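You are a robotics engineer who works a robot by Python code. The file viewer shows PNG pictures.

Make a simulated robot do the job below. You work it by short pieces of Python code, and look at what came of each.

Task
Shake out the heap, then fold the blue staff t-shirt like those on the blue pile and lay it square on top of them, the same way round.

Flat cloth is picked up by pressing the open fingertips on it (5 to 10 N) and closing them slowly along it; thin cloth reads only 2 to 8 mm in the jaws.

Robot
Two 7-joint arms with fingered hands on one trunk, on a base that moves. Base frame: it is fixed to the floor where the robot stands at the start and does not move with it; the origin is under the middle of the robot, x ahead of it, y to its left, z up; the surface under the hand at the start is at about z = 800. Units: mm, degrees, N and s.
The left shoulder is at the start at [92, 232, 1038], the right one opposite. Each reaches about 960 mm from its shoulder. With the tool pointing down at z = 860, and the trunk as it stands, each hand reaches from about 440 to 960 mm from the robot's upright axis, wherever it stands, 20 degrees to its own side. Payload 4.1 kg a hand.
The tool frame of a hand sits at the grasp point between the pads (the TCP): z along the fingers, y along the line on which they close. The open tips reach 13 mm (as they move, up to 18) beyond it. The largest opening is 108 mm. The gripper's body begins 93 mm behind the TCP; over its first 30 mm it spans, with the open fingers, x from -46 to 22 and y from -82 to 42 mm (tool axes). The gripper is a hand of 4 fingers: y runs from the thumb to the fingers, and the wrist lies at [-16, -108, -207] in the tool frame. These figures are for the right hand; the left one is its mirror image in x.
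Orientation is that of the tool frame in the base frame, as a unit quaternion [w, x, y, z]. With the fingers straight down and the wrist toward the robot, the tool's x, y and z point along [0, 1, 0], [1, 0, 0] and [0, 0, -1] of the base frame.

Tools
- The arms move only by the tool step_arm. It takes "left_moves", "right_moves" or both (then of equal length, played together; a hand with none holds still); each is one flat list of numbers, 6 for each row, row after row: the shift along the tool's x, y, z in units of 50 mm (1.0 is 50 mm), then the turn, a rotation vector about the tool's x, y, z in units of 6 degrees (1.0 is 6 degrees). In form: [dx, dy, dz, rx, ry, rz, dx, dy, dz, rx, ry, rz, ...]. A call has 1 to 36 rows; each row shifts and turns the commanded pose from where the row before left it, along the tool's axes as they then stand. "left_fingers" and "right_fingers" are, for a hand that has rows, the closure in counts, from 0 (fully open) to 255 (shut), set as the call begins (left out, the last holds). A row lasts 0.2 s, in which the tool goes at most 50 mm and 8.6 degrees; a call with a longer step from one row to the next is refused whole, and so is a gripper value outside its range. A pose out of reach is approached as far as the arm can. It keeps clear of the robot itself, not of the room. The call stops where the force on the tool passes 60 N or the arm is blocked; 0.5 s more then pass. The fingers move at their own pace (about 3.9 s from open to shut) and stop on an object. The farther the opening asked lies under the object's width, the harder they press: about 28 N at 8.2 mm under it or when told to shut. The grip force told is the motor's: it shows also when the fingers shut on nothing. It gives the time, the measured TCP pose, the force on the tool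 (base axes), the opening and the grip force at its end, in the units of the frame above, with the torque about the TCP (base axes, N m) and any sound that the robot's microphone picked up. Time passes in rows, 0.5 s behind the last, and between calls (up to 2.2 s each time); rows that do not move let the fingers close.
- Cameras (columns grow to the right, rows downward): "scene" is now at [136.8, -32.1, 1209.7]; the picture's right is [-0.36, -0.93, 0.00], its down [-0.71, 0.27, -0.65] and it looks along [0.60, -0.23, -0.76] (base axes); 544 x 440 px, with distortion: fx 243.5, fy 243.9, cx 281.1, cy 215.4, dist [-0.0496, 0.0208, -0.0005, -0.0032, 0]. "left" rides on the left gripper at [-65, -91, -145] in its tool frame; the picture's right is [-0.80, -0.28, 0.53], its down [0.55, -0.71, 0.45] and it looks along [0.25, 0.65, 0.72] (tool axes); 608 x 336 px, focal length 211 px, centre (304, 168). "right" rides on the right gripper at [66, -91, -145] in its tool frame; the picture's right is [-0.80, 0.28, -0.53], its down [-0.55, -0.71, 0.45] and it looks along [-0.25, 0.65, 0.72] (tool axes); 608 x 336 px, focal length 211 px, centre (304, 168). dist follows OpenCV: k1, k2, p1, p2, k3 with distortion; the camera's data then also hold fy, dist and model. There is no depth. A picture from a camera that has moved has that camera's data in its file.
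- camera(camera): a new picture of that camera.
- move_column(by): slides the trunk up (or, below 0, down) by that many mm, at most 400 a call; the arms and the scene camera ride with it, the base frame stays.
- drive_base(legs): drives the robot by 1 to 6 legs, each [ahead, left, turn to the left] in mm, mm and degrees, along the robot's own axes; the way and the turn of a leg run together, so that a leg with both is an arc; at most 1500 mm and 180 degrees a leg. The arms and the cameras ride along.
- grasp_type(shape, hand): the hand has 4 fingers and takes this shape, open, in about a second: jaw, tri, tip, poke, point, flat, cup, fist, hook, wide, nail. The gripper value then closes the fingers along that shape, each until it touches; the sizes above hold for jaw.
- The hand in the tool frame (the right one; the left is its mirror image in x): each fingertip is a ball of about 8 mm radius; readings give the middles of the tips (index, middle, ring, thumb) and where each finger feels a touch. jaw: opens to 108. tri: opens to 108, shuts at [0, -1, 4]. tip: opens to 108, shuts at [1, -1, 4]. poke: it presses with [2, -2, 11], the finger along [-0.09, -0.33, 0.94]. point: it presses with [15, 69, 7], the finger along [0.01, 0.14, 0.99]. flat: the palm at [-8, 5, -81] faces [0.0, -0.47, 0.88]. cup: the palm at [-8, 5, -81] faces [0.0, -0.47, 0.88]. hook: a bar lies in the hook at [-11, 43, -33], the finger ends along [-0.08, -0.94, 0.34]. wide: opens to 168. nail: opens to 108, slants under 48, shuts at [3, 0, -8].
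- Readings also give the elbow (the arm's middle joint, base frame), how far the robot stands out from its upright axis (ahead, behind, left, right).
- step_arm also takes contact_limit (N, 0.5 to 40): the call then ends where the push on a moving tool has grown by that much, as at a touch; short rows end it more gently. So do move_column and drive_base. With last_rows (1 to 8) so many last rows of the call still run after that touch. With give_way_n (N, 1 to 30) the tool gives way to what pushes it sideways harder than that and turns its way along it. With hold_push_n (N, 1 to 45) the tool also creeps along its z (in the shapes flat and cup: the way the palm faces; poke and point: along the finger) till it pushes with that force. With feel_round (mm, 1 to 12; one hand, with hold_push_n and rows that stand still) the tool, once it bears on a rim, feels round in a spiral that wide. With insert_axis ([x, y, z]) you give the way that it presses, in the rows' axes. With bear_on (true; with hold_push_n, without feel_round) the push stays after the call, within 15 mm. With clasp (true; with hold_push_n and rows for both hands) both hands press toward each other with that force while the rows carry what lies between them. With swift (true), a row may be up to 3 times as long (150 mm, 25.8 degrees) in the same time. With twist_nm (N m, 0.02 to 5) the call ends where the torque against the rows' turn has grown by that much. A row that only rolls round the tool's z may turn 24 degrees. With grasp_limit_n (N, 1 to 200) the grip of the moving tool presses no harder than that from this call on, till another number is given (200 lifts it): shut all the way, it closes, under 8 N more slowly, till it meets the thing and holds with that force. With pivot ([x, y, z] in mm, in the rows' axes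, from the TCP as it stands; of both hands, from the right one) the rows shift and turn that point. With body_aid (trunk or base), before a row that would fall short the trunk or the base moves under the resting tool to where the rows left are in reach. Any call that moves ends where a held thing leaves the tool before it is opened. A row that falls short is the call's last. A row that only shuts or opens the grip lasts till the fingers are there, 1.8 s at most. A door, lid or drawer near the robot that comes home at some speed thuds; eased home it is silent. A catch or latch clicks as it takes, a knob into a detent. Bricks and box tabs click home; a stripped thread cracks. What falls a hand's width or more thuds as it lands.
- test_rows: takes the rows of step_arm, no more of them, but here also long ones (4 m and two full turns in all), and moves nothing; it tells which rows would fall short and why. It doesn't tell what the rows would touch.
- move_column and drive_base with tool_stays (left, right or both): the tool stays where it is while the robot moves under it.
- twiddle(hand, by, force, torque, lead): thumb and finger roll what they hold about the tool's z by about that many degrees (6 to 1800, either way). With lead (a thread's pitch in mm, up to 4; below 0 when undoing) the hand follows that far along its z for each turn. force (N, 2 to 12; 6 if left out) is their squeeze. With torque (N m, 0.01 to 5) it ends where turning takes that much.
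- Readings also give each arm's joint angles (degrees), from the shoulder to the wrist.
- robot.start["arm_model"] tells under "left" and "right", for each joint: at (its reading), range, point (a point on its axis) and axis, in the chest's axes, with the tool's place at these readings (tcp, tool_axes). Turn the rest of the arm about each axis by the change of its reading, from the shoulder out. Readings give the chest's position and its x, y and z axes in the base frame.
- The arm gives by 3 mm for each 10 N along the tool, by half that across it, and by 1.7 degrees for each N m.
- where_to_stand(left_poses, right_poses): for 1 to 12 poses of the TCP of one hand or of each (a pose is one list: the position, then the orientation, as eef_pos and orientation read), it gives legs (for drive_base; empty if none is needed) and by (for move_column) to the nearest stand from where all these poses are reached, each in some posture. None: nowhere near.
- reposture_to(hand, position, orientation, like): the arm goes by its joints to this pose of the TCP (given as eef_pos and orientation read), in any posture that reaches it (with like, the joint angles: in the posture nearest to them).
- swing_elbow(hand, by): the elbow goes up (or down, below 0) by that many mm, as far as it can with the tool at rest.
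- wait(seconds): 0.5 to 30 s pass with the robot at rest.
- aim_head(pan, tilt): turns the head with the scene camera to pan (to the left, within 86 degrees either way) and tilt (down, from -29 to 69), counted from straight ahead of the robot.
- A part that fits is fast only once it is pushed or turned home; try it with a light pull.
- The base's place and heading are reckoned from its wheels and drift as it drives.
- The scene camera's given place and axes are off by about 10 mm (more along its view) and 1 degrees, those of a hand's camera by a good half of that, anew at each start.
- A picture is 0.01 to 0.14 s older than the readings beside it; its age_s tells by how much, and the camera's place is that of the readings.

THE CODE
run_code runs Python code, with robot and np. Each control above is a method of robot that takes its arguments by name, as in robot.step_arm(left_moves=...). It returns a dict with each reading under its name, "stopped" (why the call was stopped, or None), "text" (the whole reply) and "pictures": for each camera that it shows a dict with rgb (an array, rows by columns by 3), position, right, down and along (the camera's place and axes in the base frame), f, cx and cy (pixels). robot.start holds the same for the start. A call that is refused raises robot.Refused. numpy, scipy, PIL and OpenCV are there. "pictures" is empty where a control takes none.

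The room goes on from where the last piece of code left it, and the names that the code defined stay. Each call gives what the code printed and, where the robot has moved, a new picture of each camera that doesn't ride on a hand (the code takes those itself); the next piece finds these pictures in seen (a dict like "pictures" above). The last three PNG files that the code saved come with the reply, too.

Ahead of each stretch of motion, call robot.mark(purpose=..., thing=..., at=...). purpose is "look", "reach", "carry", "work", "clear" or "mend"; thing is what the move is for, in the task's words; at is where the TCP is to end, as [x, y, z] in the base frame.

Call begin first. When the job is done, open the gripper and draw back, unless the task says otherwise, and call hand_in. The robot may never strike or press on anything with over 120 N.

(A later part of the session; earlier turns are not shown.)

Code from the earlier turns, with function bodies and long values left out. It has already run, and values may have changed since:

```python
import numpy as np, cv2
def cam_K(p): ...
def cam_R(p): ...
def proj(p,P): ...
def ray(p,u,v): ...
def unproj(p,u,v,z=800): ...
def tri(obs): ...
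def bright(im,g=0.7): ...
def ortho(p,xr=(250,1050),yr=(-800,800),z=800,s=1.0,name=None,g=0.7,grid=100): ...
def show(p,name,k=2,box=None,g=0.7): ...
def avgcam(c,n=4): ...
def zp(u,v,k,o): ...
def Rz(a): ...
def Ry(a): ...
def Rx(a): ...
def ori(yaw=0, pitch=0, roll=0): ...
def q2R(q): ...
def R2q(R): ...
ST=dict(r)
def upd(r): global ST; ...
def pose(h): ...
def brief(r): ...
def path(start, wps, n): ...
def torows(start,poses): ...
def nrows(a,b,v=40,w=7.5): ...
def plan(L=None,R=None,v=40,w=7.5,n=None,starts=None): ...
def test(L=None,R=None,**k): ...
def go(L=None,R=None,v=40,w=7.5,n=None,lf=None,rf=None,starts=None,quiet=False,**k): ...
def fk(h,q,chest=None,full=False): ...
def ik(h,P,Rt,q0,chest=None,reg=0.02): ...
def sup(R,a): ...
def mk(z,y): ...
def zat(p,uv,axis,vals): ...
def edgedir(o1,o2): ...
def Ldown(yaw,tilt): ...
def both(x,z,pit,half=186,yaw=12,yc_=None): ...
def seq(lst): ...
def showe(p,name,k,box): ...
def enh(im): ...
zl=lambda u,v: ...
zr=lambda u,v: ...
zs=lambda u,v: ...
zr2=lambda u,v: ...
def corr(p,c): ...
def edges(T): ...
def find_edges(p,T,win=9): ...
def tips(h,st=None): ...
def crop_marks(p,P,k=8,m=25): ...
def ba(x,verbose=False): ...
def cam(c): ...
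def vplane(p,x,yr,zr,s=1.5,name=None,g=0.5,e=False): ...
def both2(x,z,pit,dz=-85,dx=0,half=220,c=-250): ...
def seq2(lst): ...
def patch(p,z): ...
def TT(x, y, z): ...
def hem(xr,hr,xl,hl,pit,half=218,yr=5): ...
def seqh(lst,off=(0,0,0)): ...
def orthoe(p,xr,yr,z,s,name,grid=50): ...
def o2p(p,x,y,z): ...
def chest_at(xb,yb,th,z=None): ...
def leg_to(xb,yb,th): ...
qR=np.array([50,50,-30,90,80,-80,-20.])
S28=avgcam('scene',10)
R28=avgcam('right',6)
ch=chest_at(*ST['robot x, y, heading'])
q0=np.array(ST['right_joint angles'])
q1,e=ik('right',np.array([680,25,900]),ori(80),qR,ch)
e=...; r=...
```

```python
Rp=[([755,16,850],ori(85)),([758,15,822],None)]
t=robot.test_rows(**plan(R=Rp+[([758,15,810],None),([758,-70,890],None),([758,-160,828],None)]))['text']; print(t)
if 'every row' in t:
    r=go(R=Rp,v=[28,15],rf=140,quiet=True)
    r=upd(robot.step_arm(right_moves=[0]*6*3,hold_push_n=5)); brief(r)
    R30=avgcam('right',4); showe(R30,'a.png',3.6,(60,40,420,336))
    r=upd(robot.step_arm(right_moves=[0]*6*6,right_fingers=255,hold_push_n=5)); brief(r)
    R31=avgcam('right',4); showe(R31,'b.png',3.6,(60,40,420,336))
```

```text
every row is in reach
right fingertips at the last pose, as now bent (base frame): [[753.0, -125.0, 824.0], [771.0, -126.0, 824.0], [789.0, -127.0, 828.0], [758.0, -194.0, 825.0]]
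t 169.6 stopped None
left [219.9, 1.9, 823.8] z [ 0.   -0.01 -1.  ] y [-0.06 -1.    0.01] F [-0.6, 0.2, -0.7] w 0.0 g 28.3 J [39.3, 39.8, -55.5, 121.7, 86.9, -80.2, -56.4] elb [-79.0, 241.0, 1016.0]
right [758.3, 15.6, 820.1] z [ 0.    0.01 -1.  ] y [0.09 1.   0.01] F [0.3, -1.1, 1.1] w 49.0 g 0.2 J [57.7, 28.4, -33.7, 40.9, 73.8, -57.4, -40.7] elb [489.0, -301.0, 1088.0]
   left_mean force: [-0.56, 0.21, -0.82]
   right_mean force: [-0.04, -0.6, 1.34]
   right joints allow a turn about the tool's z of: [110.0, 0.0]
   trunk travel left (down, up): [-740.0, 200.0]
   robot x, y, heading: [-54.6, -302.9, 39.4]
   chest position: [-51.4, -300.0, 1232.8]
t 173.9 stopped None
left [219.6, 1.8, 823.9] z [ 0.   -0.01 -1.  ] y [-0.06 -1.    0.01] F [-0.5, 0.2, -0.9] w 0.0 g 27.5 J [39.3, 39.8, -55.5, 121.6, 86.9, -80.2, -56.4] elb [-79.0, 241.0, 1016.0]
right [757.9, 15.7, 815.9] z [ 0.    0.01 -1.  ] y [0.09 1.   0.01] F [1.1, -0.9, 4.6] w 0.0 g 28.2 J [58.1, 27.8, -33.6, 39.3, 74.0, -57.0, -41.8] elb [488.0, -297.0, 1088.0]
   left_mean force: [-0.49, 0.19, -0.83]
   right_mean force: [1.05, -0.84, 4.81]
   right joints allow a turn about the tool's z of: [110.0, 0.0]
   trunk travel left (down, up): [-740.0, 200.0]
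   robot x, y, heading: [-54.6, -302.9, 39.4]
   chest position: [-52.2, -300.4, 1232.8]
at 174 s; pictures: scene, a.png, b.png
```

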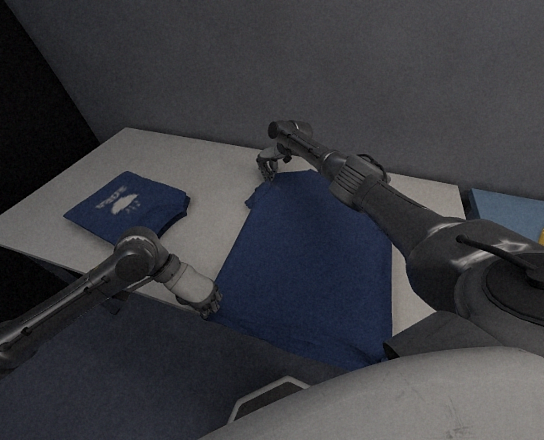

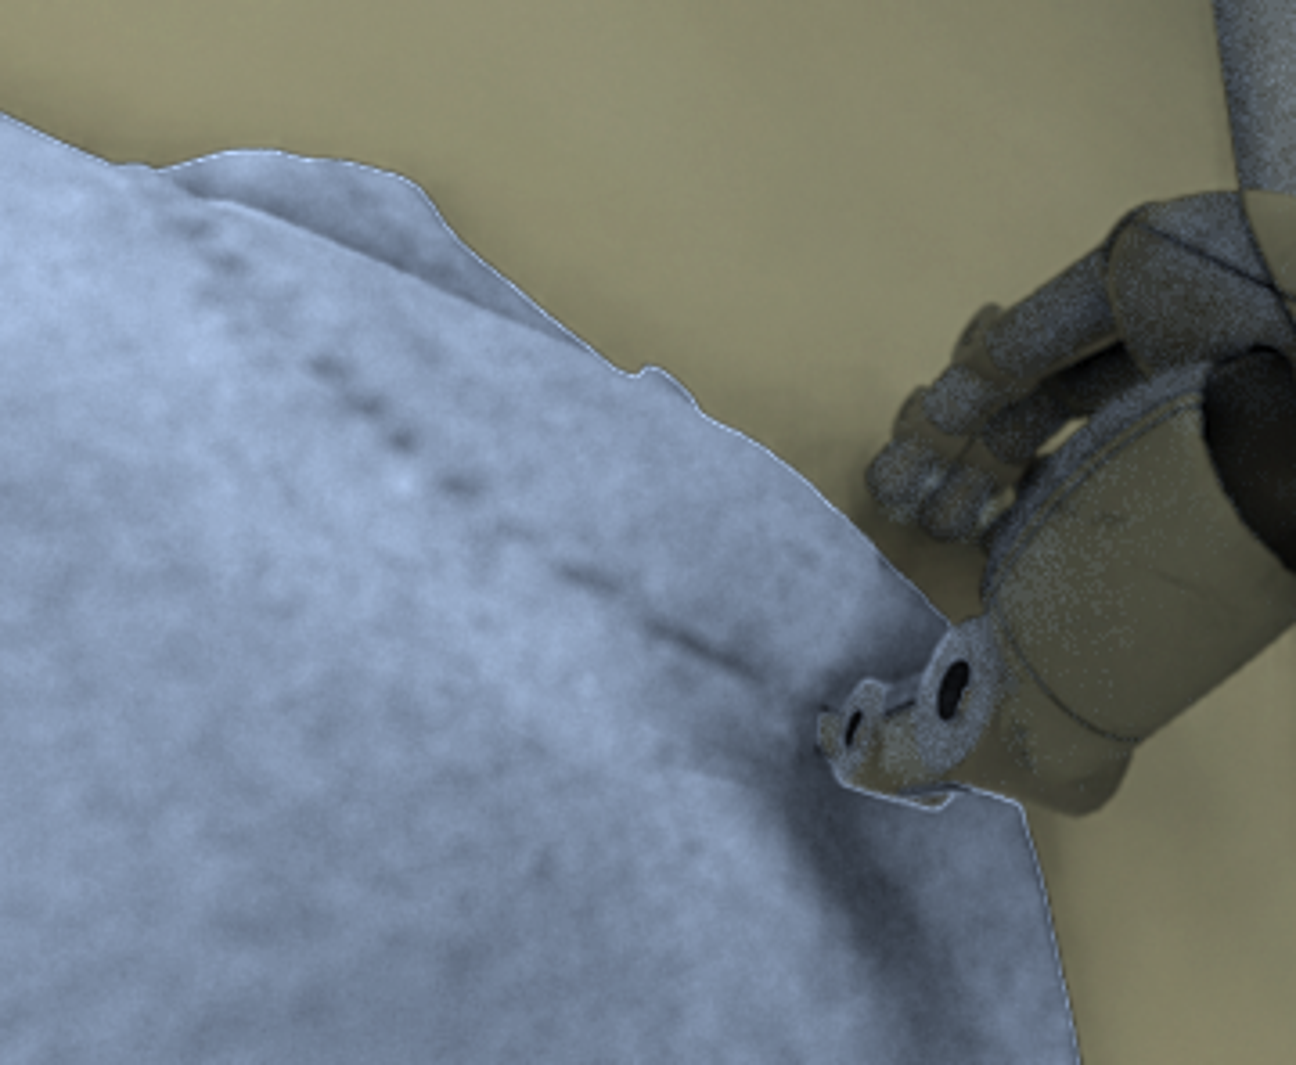

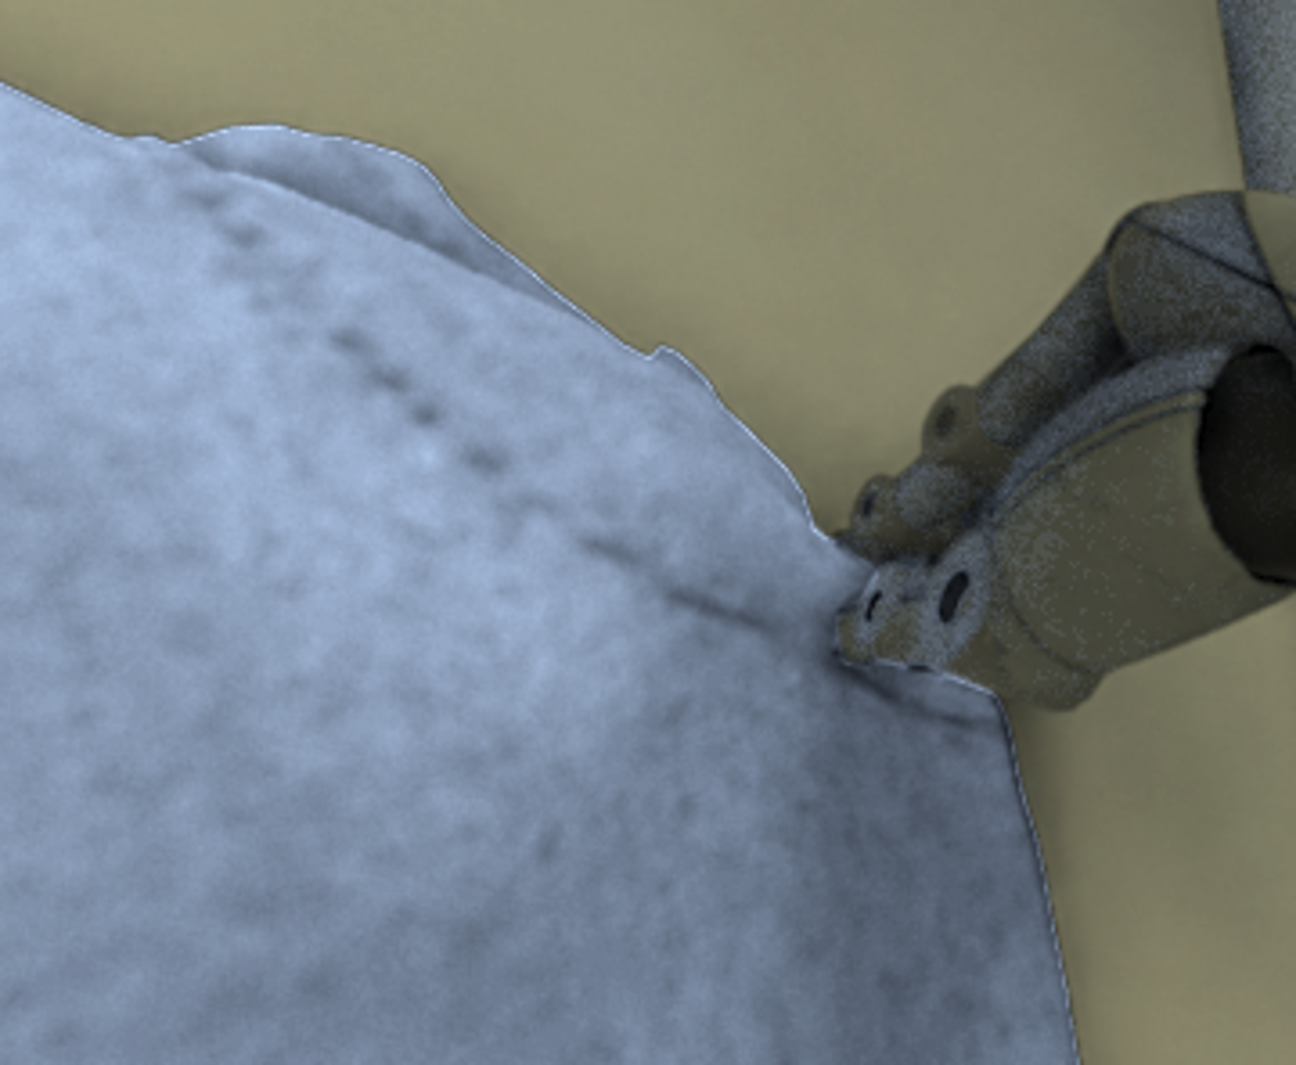

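```python
robot.mark(purpose='work',thing='fold the left side of the blue t-shirt in',at=[758,-142,830])
Rp=[([758,0,852],None),([758,-35,876],None),([758,-75,880],None),([758,-112,864],None),([758,-128,848],None)]
Lp=[([221,-8,858],ori(-92)),([221,-42,886],ori(-88)),([222,-85,892],ori(-85)),([222,-125,874],ori(-82)),([222,-148,850],ori(-80))]
t=robot.test_rows(**plan(Lp,Rp,v=20))['text']; print(t)
if 'every row' in t:
    r=go(Lp,Rp,v=20)
    S32=avgcam('scene',8); show(S32,'a.png',g=0.55); orthoe(S32,(150,950),(-620,200),808,1.3,'b.png')
    R32=avgcam('right',6); show(R32,'c.png',k=2.2,g=0.5)
```

```text
every row is in reach
left fingertips at the last pose, as now bent (base frame): [[212.0, -152.0, 845.0], [230.0, -145.0, 846.0], [249.0, -143.0, 850.0], [220.0, -142.0, 847.0]]
right fingertips at the last pose, as now bent (base frame): [[749.0, -124.0, 841.0], [771.0, -127.0, 842.0], [785.0, -131.0, 846.0], [757.0, -138.0, 842.0]]
t 177.8 stopped None
left [222.9, -148.2, 849.7] z [ 0.  0. -1.] y [ 0.17 -0.98  0.  ] F [-1.3, 0.7, -0.1] w 0.0 g 27.9 J [37.7, 26.6, -65.5, 133.3, 63.0, -77.8, -21.5] elb [-30.0, 181.0, 966.0]
right [758.2, -128.2, 845.6] z [ 0.  0. -1.] y [0.08 1.   0.  ] F [-0.3, 1.2, 1.0] w 0.0 g 27.8 J [40.5, 45.9, -26.4, 71.6, 75.3, -64.5, -33.9] elb [498.0, -461.0, 1057.0]
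   left joints allow a turn about the tool's z of: [220.0, -80.0]
   right joints allow a turn about the tool's z of: [160.0, -30.0]
   trunk travel left (down, up): [-740.0, 200.0]
   robot x, y, heading: [-54.6, -302.9, 39.4]
   chest position: [-51.3, -301.3, 1232.8]
at 178 s; pictures: scene, a.png, b.png, c.png
```

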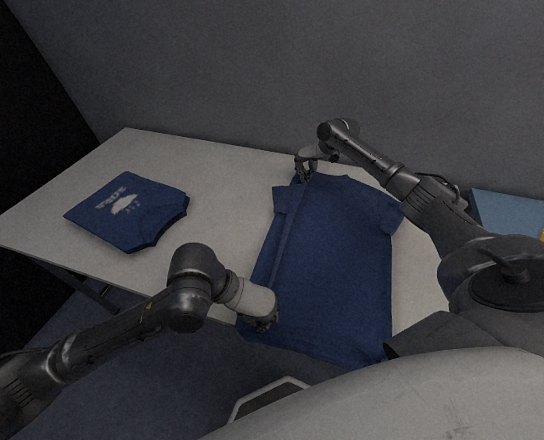

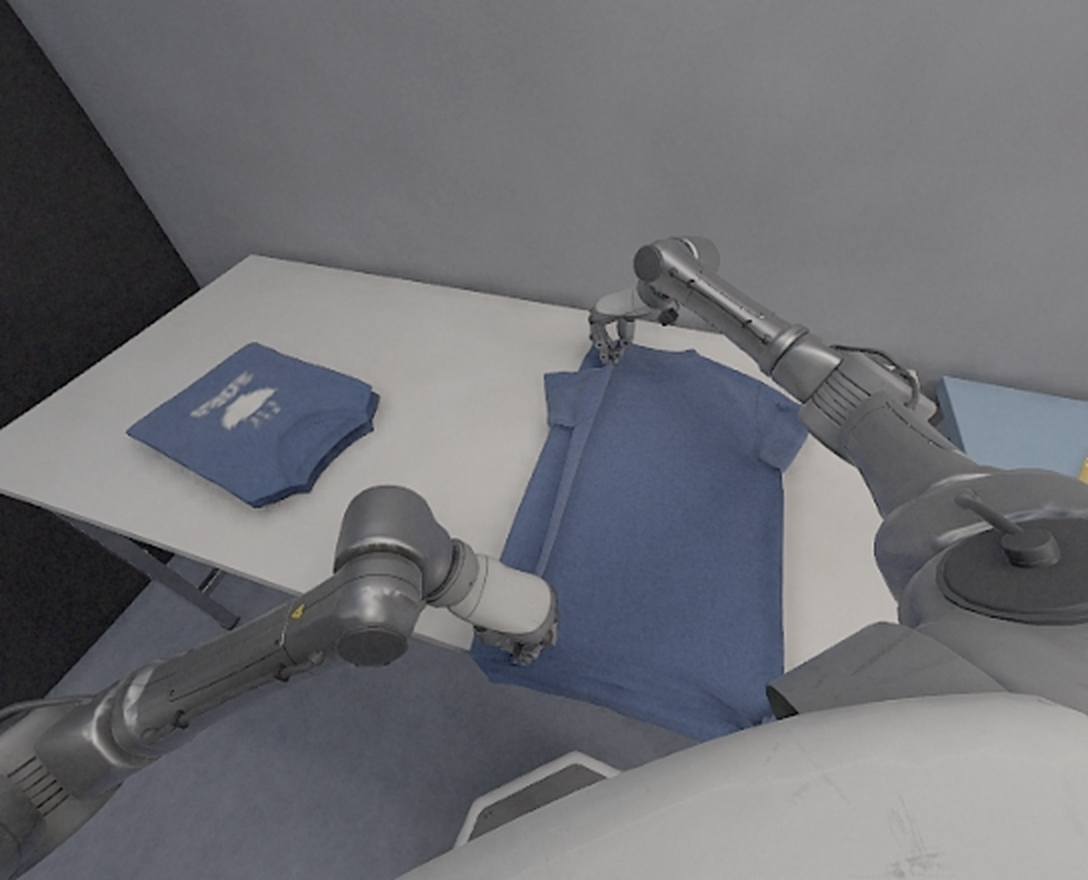

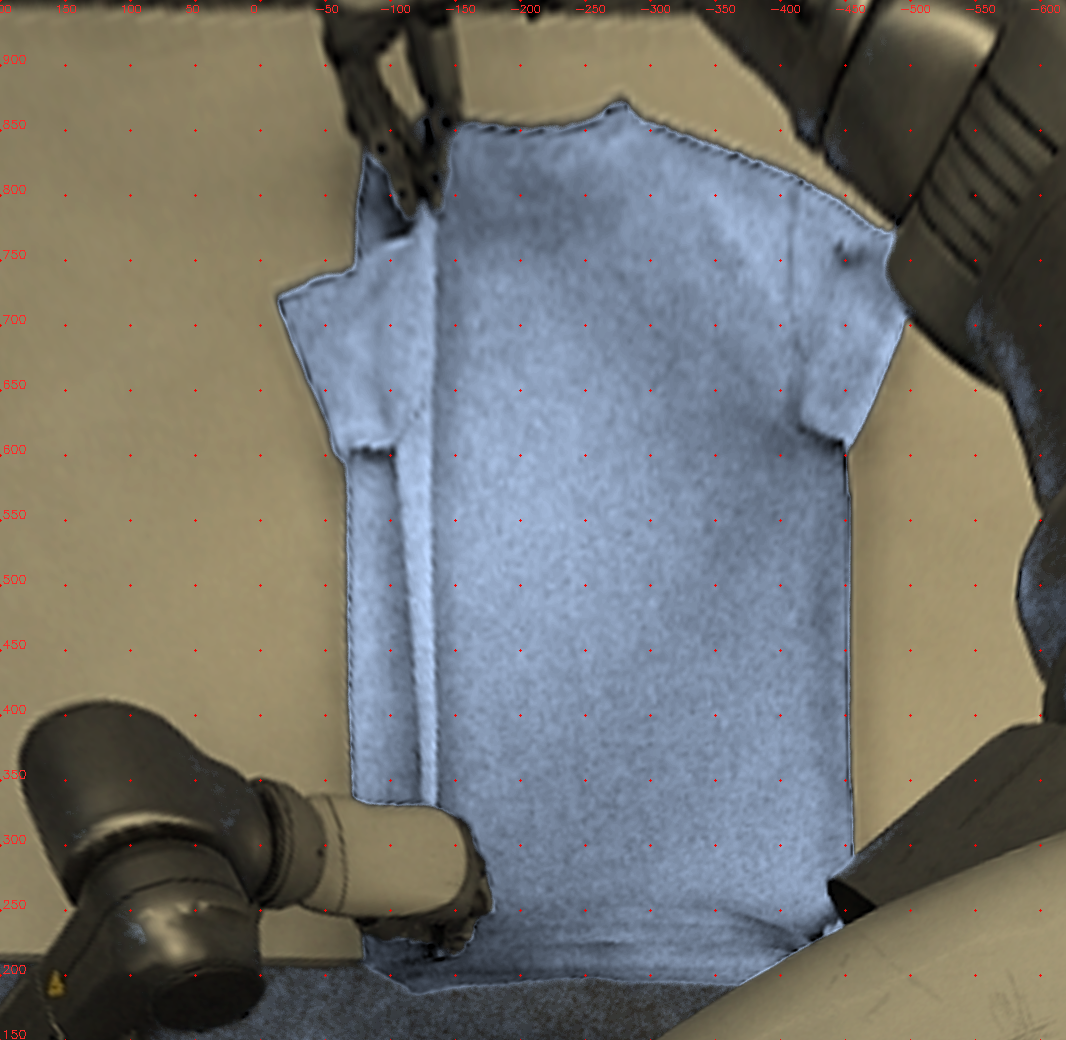

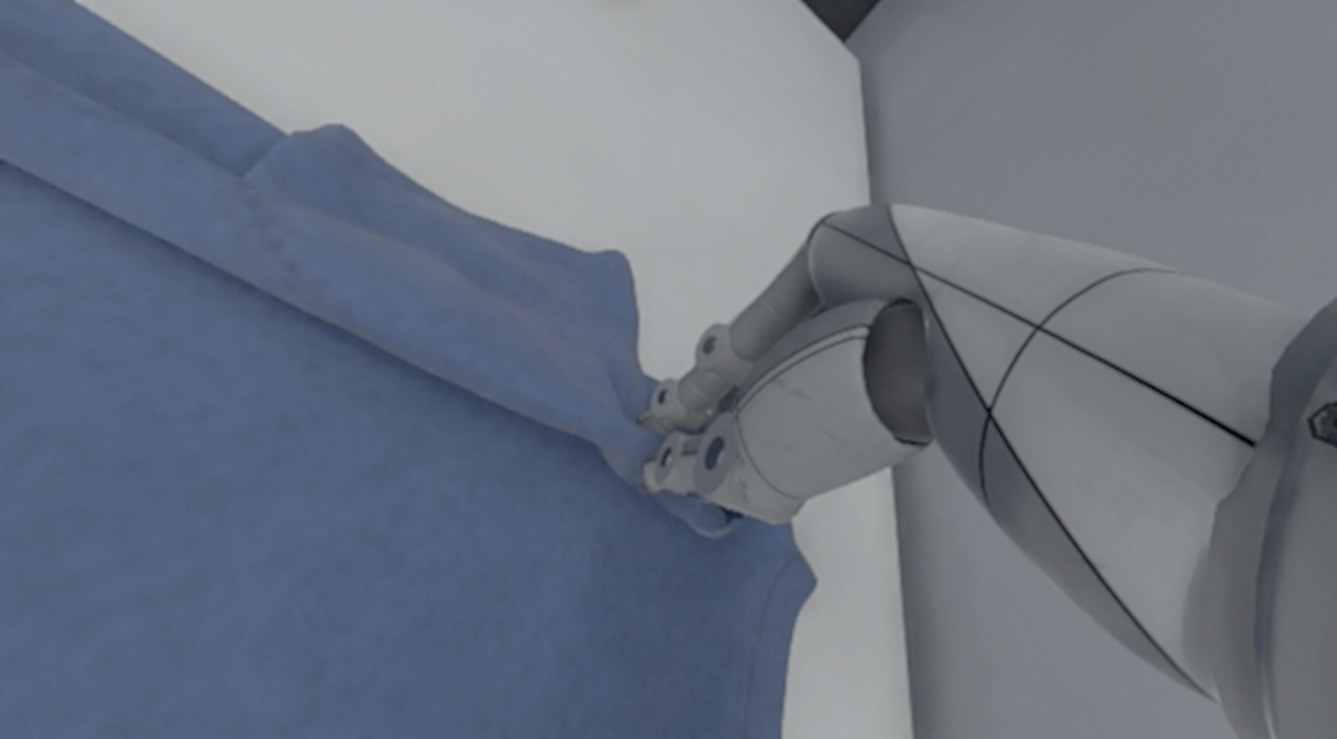

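```python
r=go(R=[([758,-134,828],None)],v=12,quiet=True)
robot.mark(purpose='reach',thing='the end of the left sleeve',at=[712,-30,816])
r=go(R=[([758,-134,830],None),([752,-120,868],None),([712,-35,872],ori(75))],n=[4,3,4],rf=150)
S33=avgcam('scene',8); orthoe(S33,(550,950),(-350,100),812,2.2,'b.png',grid=25)
R33=avgcam('right',6); orthoe(R33,(550,950),(-350,100),812,2.2,'a.png',grid=25); show(R33,'c.png',k=2.2,g=0.5)
```

```text
t 183.0 stopped None
left [222.9, -148.2, 849.7] z [ 0.  0. -1.] y [ 0.17 -0.98  0.  ] F [-0.6, 1.0, -0.9] w 0.0 g 28.0 J [37.2, 26.3, -65.1, 133.2, 62.9, -78.4, -21.7] elb [-31.0, 178.0, 964.0]
right [712.9, -34.7, 871.7] z [ 0.  0. -1.] y [0.26 0.97 0.  ] F [0.5, -0.8, 1.2] w 43.7 g 0.2 J [43.3, 40.2, -31.9, 80.1, 59.0, -63.1, -6.7] elb [493.0, -419.0, 1046.0]
   right joints allow a turn about the tool's z of: [140.0, -50.0]
   trunk travel left (down, up): [-740.0, 200.0]
   robot x, y, heading: [-54.6, -302.9, 39.4]
   chest position: [-51.4, -301.1, 1232.8]
at 183 s; pictures: scene, b.png, a.png, c.png
```

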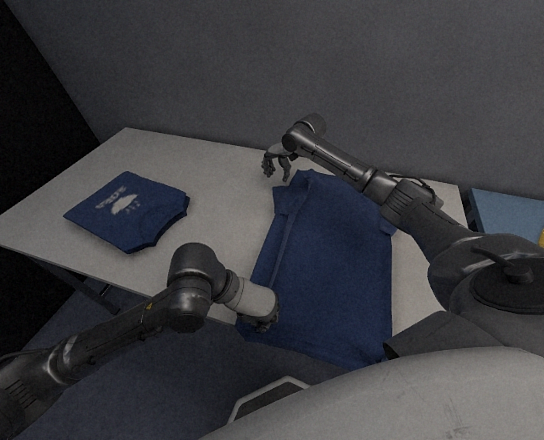

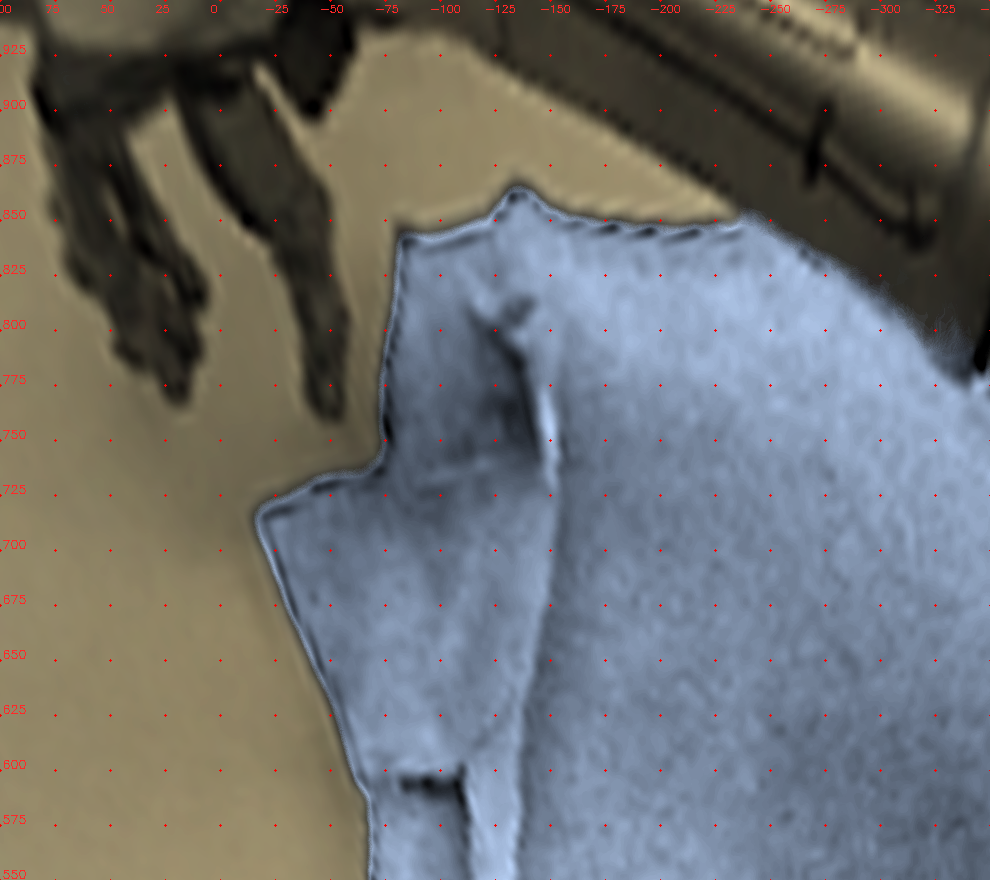

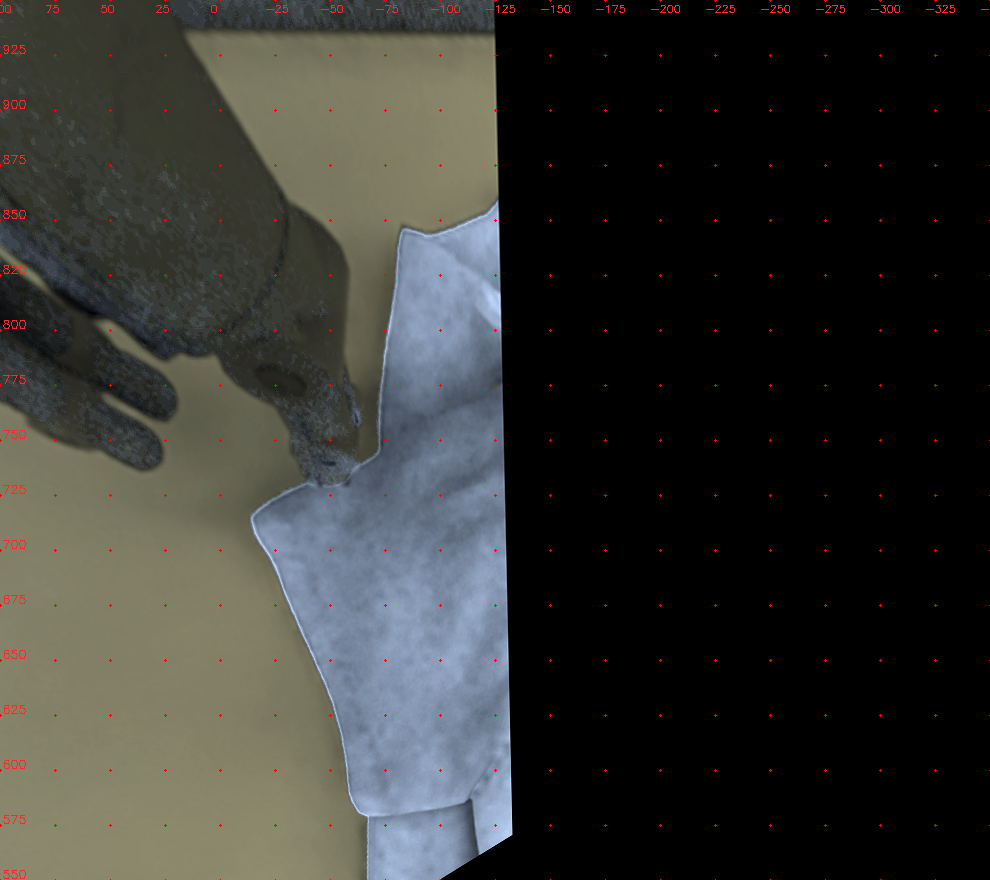

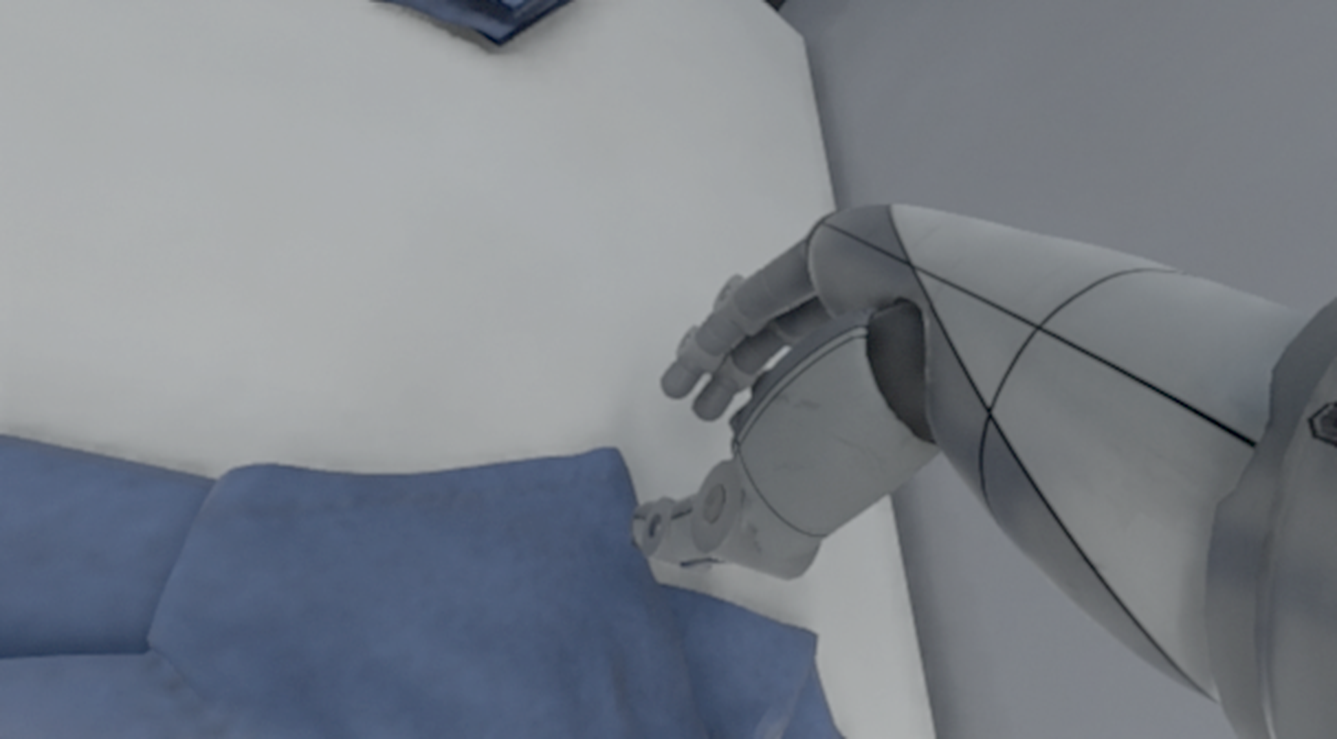

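```python
Rp=[([704,-26,840],ori(88)),([703,-25,817],None)]
F=[([712,-70,885],ori(85)),([725,-160,925],ori(80)),([735,-235,880],ori(80)),([738,-268,842],ori(80))]
t=robot.test_rows(**plan(R=Rp+F))['text']; print(t)
if 'every row' in t:
    r=go(R=Rp,v=[20,12],quiet=True)
    r=upd(robot.step_arm(right_moves=[0]*6*5,right_fingers=255,hold_push_n=5)); brief(r)
    robot.mark(purpose='work',thing='lay the left sleeve in',at=[738,-272,830])
    r=go(R=F,v=25)
    S34=avgcam('scene',8); orthoe(S34,(150,950),(-620,200),808,1.3,'b.png')
    R34=avgcam('right',6); show(R34,'c.png',k=2.2,g=0.5)
```

```text
every row is in reach
right fingertips at the last pose, as now bent (base frame): [[734.0, -237.0, 839.0], [752.0, -240.0, 839.0], [770.0, -242.0, 842.0], [734.0, -299.0, 840.0]]
t 187.7 stopped None
left [222.6, -148.1, 849.8] z [ 0.  0. -1.] y [ 0.17 -0.98  0.  ] F [-0.5, 0.7, -0.9] w 0.0 g 28.3 J [37.2, 26.3, -65.1, 133.2, 62.9, -78.4, -21.7] elb [-31.0, 178.0, 964.0]
right [703.8, -25.1, 813.7] z [-0. -0. -1.] y [ 0.04  1.   -0.  ] F [0.5, -1.6, 4.6] w 0.0 g 28.3 J [44.7, 36.5, -33.8, 68.9, 69.1, -60.2, -28.3] elb [487.0, -394.0, 1040.0]
   left_mean force: [-0.46, 0.72, -0.9]
   right_mean force: [0.35, -1.65, 4.41]
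   right joints allow a turn about the tool's z of: [150.0, -30.0]
   trunk travel left (down, up): [-740.0, 200.0]
   robot x, y, heading: [-54.6, -302.9, 39.4]
   chest position: [-52.0, -301.2, 1232.8]
t 191.4 stopped None
left [222.9, -148.1, 849.7] z [ 0.  0. -1.] y [ 0.17 -0.98  0.  ] F [-0.5, 0.3, -0.9] w 0.0 g 28.0 J [37.2, 26.4, -65.0, 133.2, 63.0, -78.4, -21.9] elb [-31.0, 179.0, 964.0]
right [736.4, -268.5, 839.4] z [ 0.  0. -1.] y [0.17 0.98 0.  ] F [0.4, 2.6, 1.0] w 0.0 g 28.1 J [21.9, 58.6, -17.8, 88.3, 79.5, -61.4, -30.5] elb [460.0, -593.0, 1058.0]
   right joints allow a turn about the tool's z of: [220.0, -90.0]
   trunk travel left (down, up): [-740.0, 200.0]
   robot x, y, heading: [-54.6, -302.9, 39.4]
   chest position: [-51.6, -302.1, 1232.8]
at 191 s; pictures: scene, b.png, c.png
```

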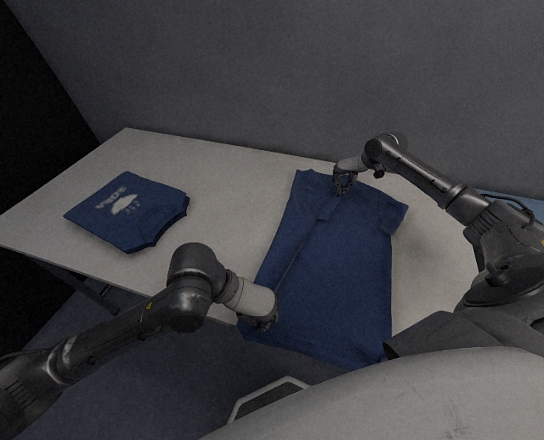

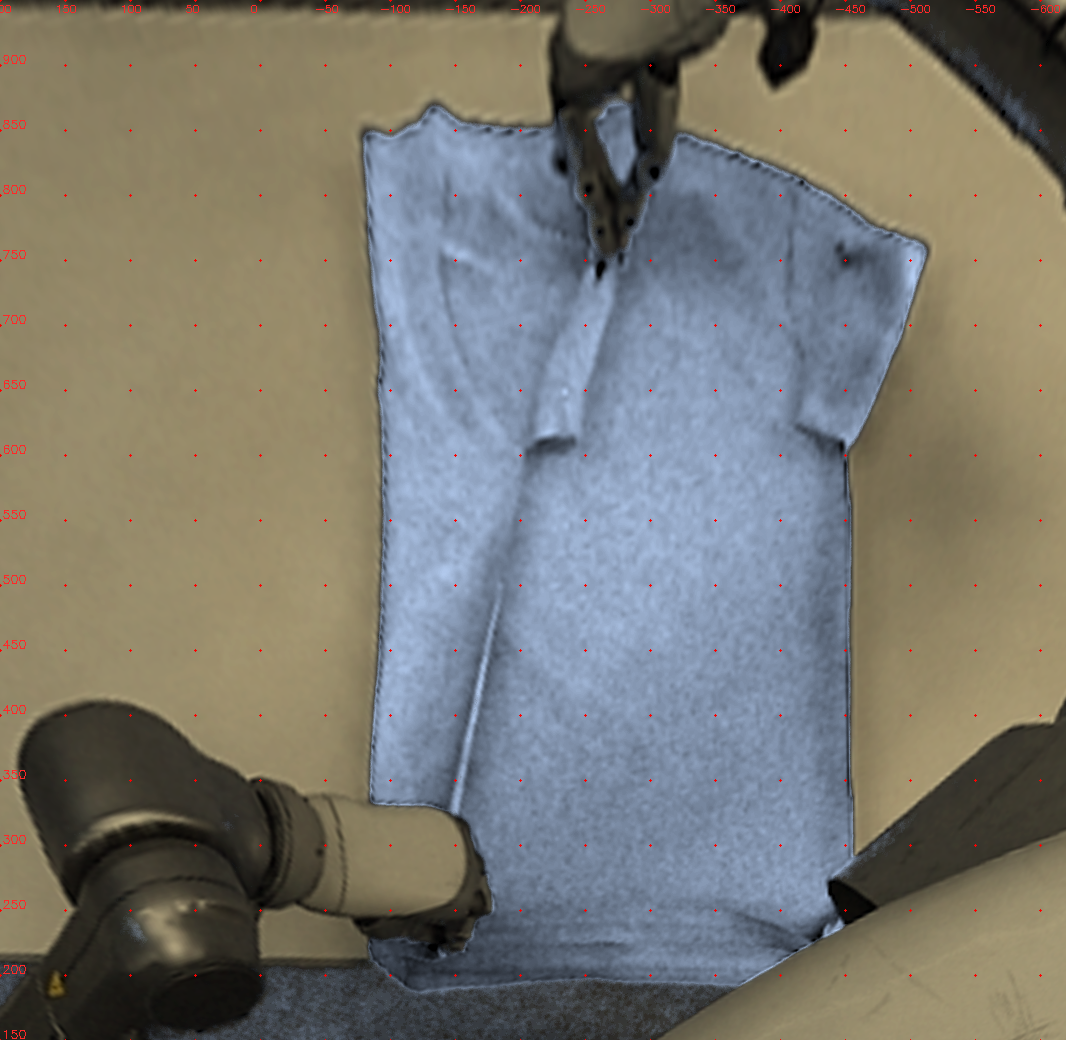

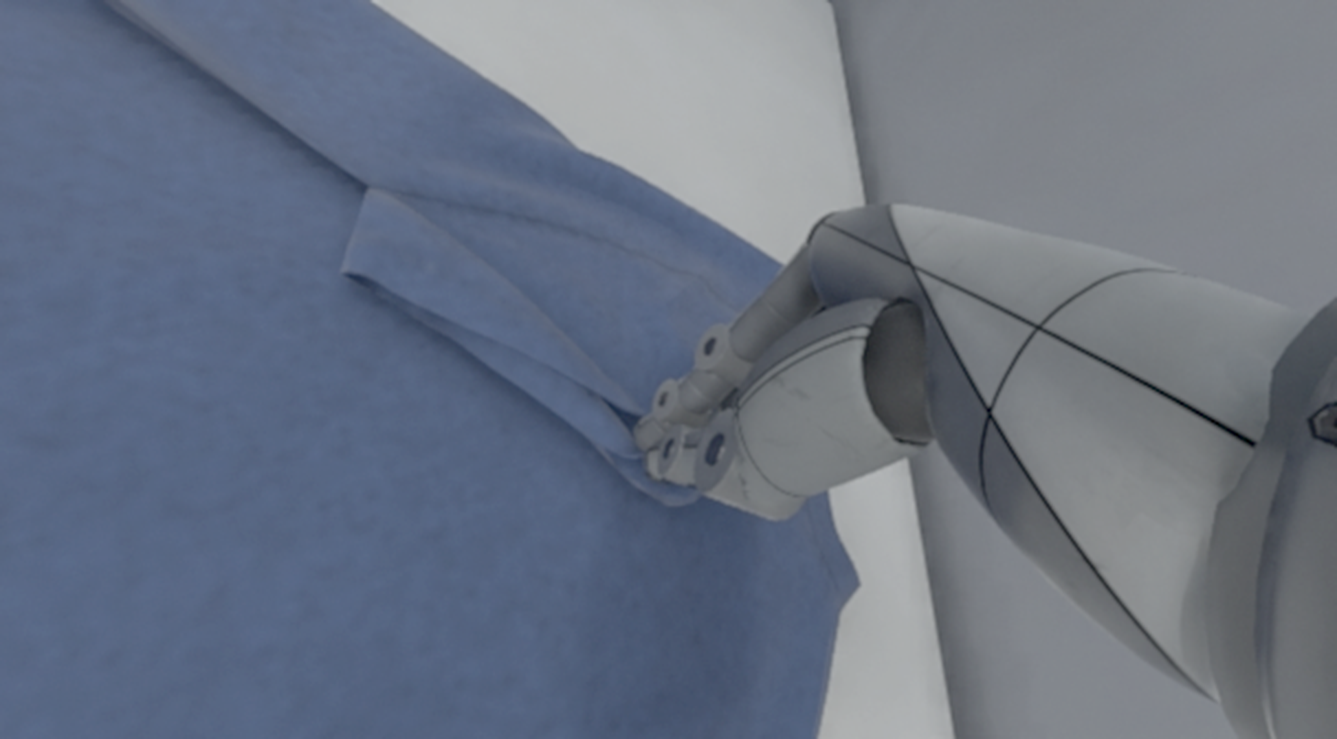

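```python
r=go(L=[([222,-147,824],None)],R=[([738,-254,824],None)],v=8,quiet=True)
robot.mark(purpose='clear',thing='the folded left side',at=[640,-300,960])
pl,Rl=pose('left'); pr,Rr=pose('right')
r=go(L=[(pl+[0,0,2],None),(pl+[-8,-14,40],None),([270,-130,960],ori(-60))],R=[(pr+[0,0,2],None),(pr+[4,-14,40],None),([640,-330,960],ori(65))],n=[4,3,4],lf=150,rf=150)
S35=avgcam('scene',8); orthoe(S35,(150,950),(-620,200),808,1.3,'b.png')
show(avgcam('right',4),'c.png',k=2,g=0.5); show(avgcam('left',4),'a.png',k=2,g=0.5)
```

```text
t 197.3 stopped None
left [269.3, -130.0, 959.8] z [ 0.  0. -1.] y [ 0.5  -0.87  0.  ] F [-0.8, 1.8, 1.4] w 44.9 g 0.0 J [44.9, 23.8, -54.1, 138.3, 62.2, -85.7, 3.8] elb [19.0, 187.0, 998.0]
right [639.1, -330.3, 961.0] z [-0. -0. -1.] y [ 0.42  0.91 -0.  ] F [0.8, 1.2, -0.7] w 45.4 g 0.0 J [-1.2, 74.1, 0.5, 122.5, 72.3, -61.1, 6.2] elb [404.0, -712.0, 1128.0]
   left joints allow a turn about the tool's z of: [210.0, -60.0]
   right joints allow a turn about the tool's z of: [140.0, -190.0]
   trunk travel left (down, up): [-740.0, 200.0]
   robot x, y, heading: [-54.6, -302.9, 39.4]
   chest position: [-51.8, -302.7, 1233.4]
at 197 s; pictures: scene, b.png, c.png, a.png
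```

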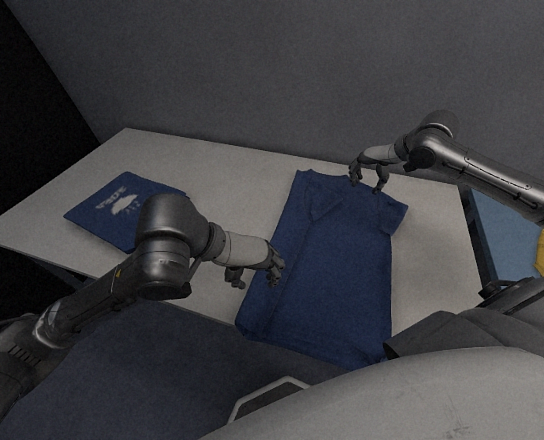

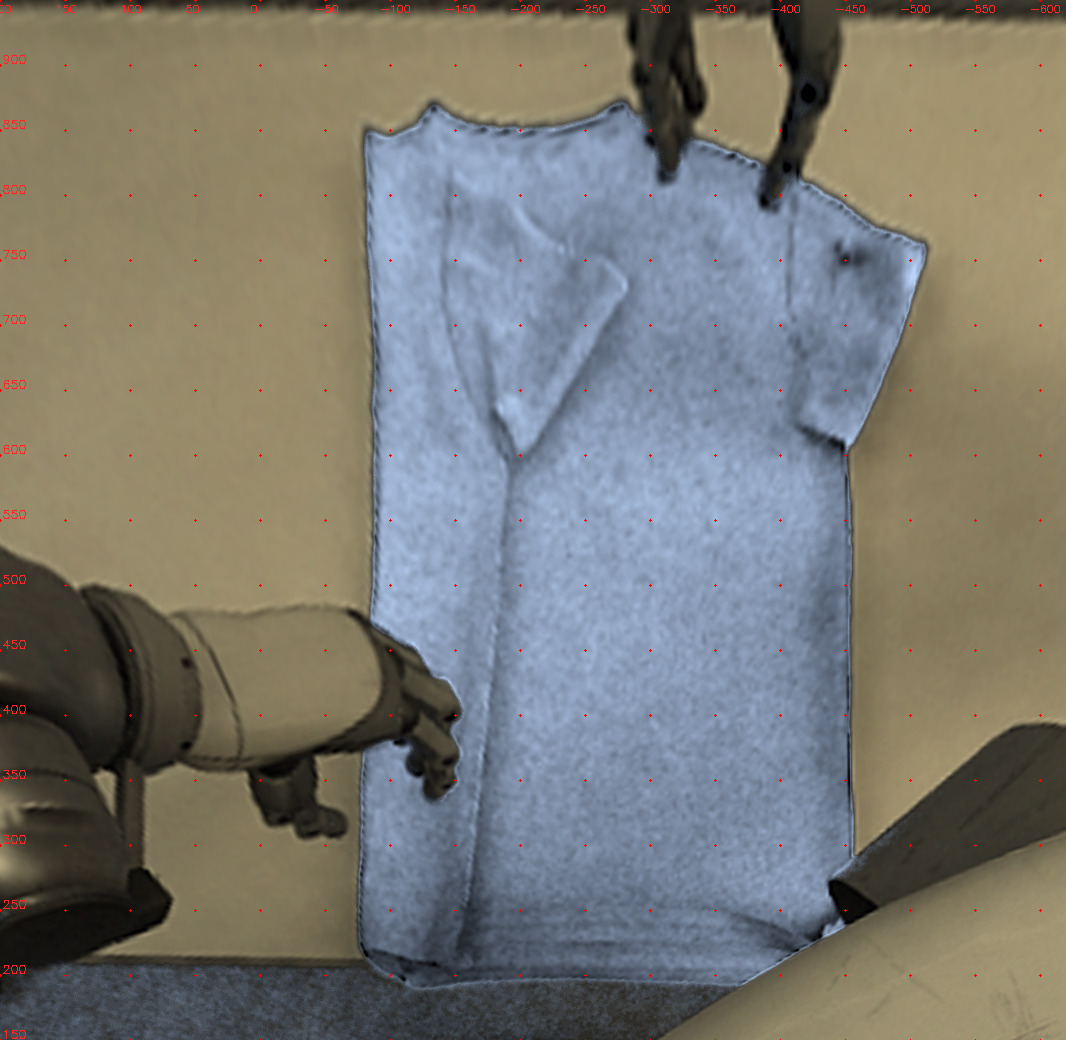

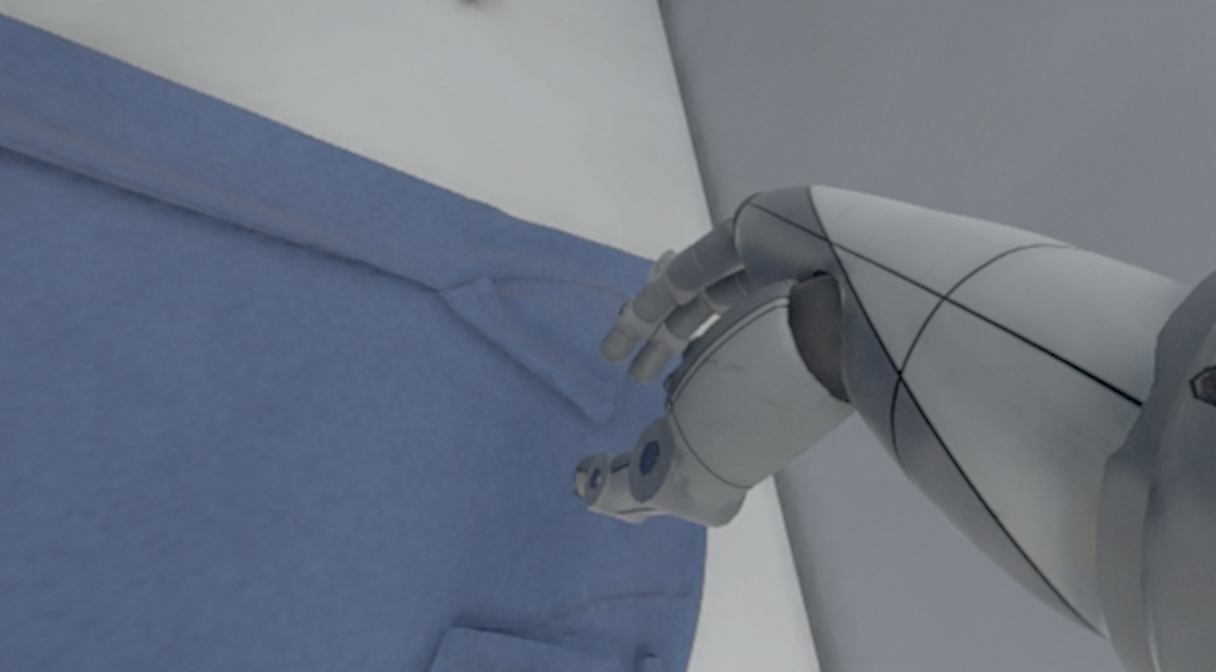

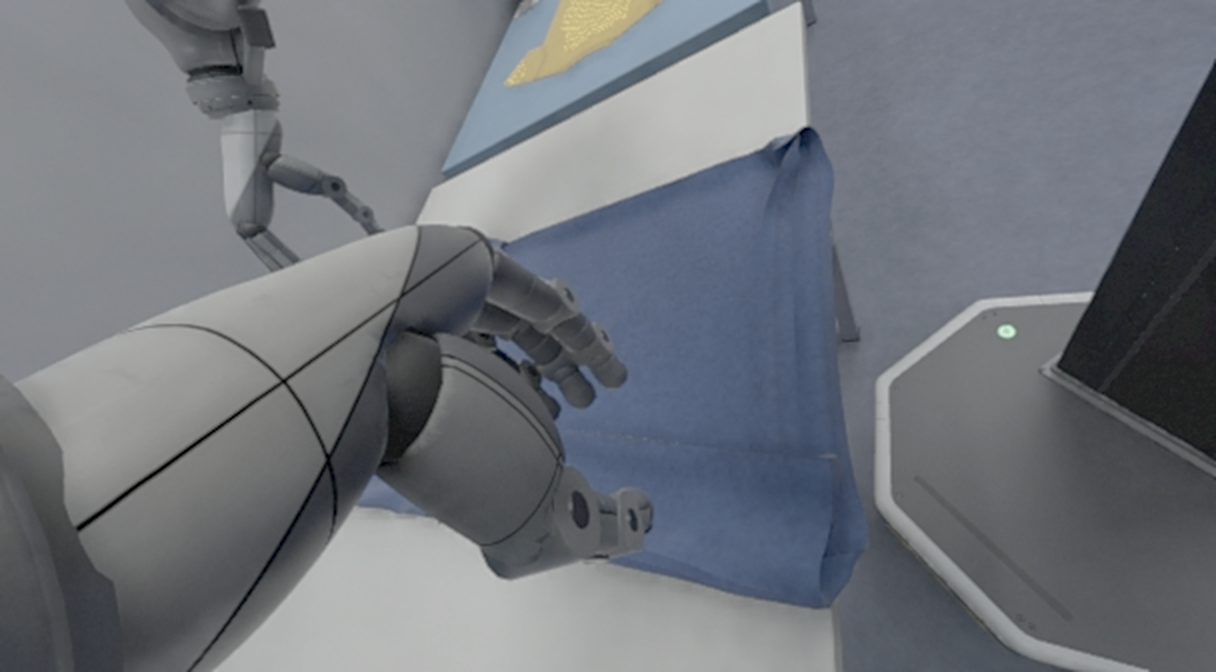

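```python
qR=np.array([35,30,-55,125,70,-80,-30.]); qL=np.array([50,35,-35,70,65,-60,-15.])
for st in [(-80,-150,-40),(-70,-130,-40),(-90,-130,-45)]:
    ch=chest_at(*st); print(st)
    for P,Rt in [([752,-500,822],ori(-85,0,22)),([760,-440,920],ori(-85,0,15)),([760,-160,830],ori(-80))]: print('  L',P,ik('left',np.array(P),Rt,qL,ch))
    for P,yw in [([220,-445,820],70),([220,-350,895],60),([220,-265,825],55)]: print('  R',P,ik('right',np.array(P),ori(yw),qR,ch))
print(ori(-85,0,22)[:,2])
```

```text
(-80, -150, -40)
  L [752, -500, 822] (array([ 53.,  30., -44.,  55.,  49., -44., -24.]), 0.0)
  L [760, -440, 920] (array([ 53.,  41., -37.,  70.,  60., -59., -24.]), 0.0)
  L [760, -160, 830] (array([ 26.,  58., -17.,  74.,  84., -64., -42.]), 0.0)
  R [220, -445, 820] (array([ 32.,  36., -51., 124.,  71., -77., -35.]), 0.0)
  R [220, -350, 895] (array([ 33.,  26., -54., 137.,  57., -86.,  -7.]), 0.0)
  R [220, -265, 825] (array([ 23.,  15., -66., 131.,  35., -84.,  -5.]), 0.0)
(-70, -130, -40)
  L [752, -500, 822] (array([ 54.,  27., -45.,  53.,  48., -44., -22.]), 0.0)
  L [760, -440, 920] (array([ 54.,  39., -38.,  69.,  59., -59., -22.]), 0.0)
  L [760, -160, 830] (array([ 26.,  57., -18.,  77.,  83., -63., -38.]), 0.0)
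  R [220, -445, 820] (array([ 31.,  38., -50., 124.,  74., -77., -38.]), 0.0)
  R [220, -350, 895] (array([ 32.,  29., -52., 139.,  59., -85.,  -9.]), 0.0)
  R [220, -265, 825] (array([ 22.,  18., -64., 133.,  37., -84.,  -7.]), 0.0)
(-90, -130, -45)
  L [752, -500, 822] (array([ 51.,  34., -42.,  55.,  50., -43., -23.]), 0.0)
  L [760, -440, 920] (array([ 50.,  45., -35.,  70.,  61., -58., -24.]), 0.0)
  L [760, -160, 830] (array([ 21.,  60., -12.,  74.,  85., -63., -42.]), 0.0)
  R [220, -445, 820] (array([ 37.,  31., -52., 117.,  75., -78., -40.]), 0.0)
  R [220, -350, 895] (array([ 38.,  23., -55., 132.,  61., -84., -12.]), 0.0)
  R [220, -265, 825] (array([ 27.,  13., -66., 127.,  40., -83.,  -8.]), 0.0)
[ 0.3731811   0.03264912 -0.92718385]
at 197 s; pictures: none, as the robot has not moved
```

```python
robot.mark(purpose='reach',thing='the right sleeve and right hem corner of the blue t-shirt',at=[750,-500,822])
r=upd(robot.drive_base(legs=[leg_to(-80,-138,-41)])); brief(r)
upd(robot.aim_head(pan=22,tilt=48))
S36=avgcam('scene',10); show(S36,'a.png',g=0.55); orthoe(S36,(150,950),(-620,100),808,1.3,'b.png')
```

```text
t 201.2 stopped None
left [129.9, -442.6, 959.2] z [ 0. -0. -1.] y [-0.8 -0.6  0. ] F [1.0, 1.7, 1.0] w 44.9 g 0.1 J [44.8, 23.8, -54.2, 138.3, 62.1, -85.7, 3.8] elb [416.0, -157.0, 998.0]
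right [-26.0, -833.5, 960.3] z [-0.  0. -1.] y [ 0.95 -0.32 -0.  ] F [-0.9, -0.3, 0.6] w 45.4 g 0.1 J [-1.2, 74.0, 0.5, 122.5, 72.3, -61.0, 6.1] elb [-432.0, -644.0, 1128.0]
   trunk travel left (down, up): [-740.0, 200.0]
   robot x, y, heading: [-80.7, -141.4, -44.1]
   chest position: [-78.7, -143.9, 1233.4]
at 203 s; pictures: scene, a.png, b.png
```

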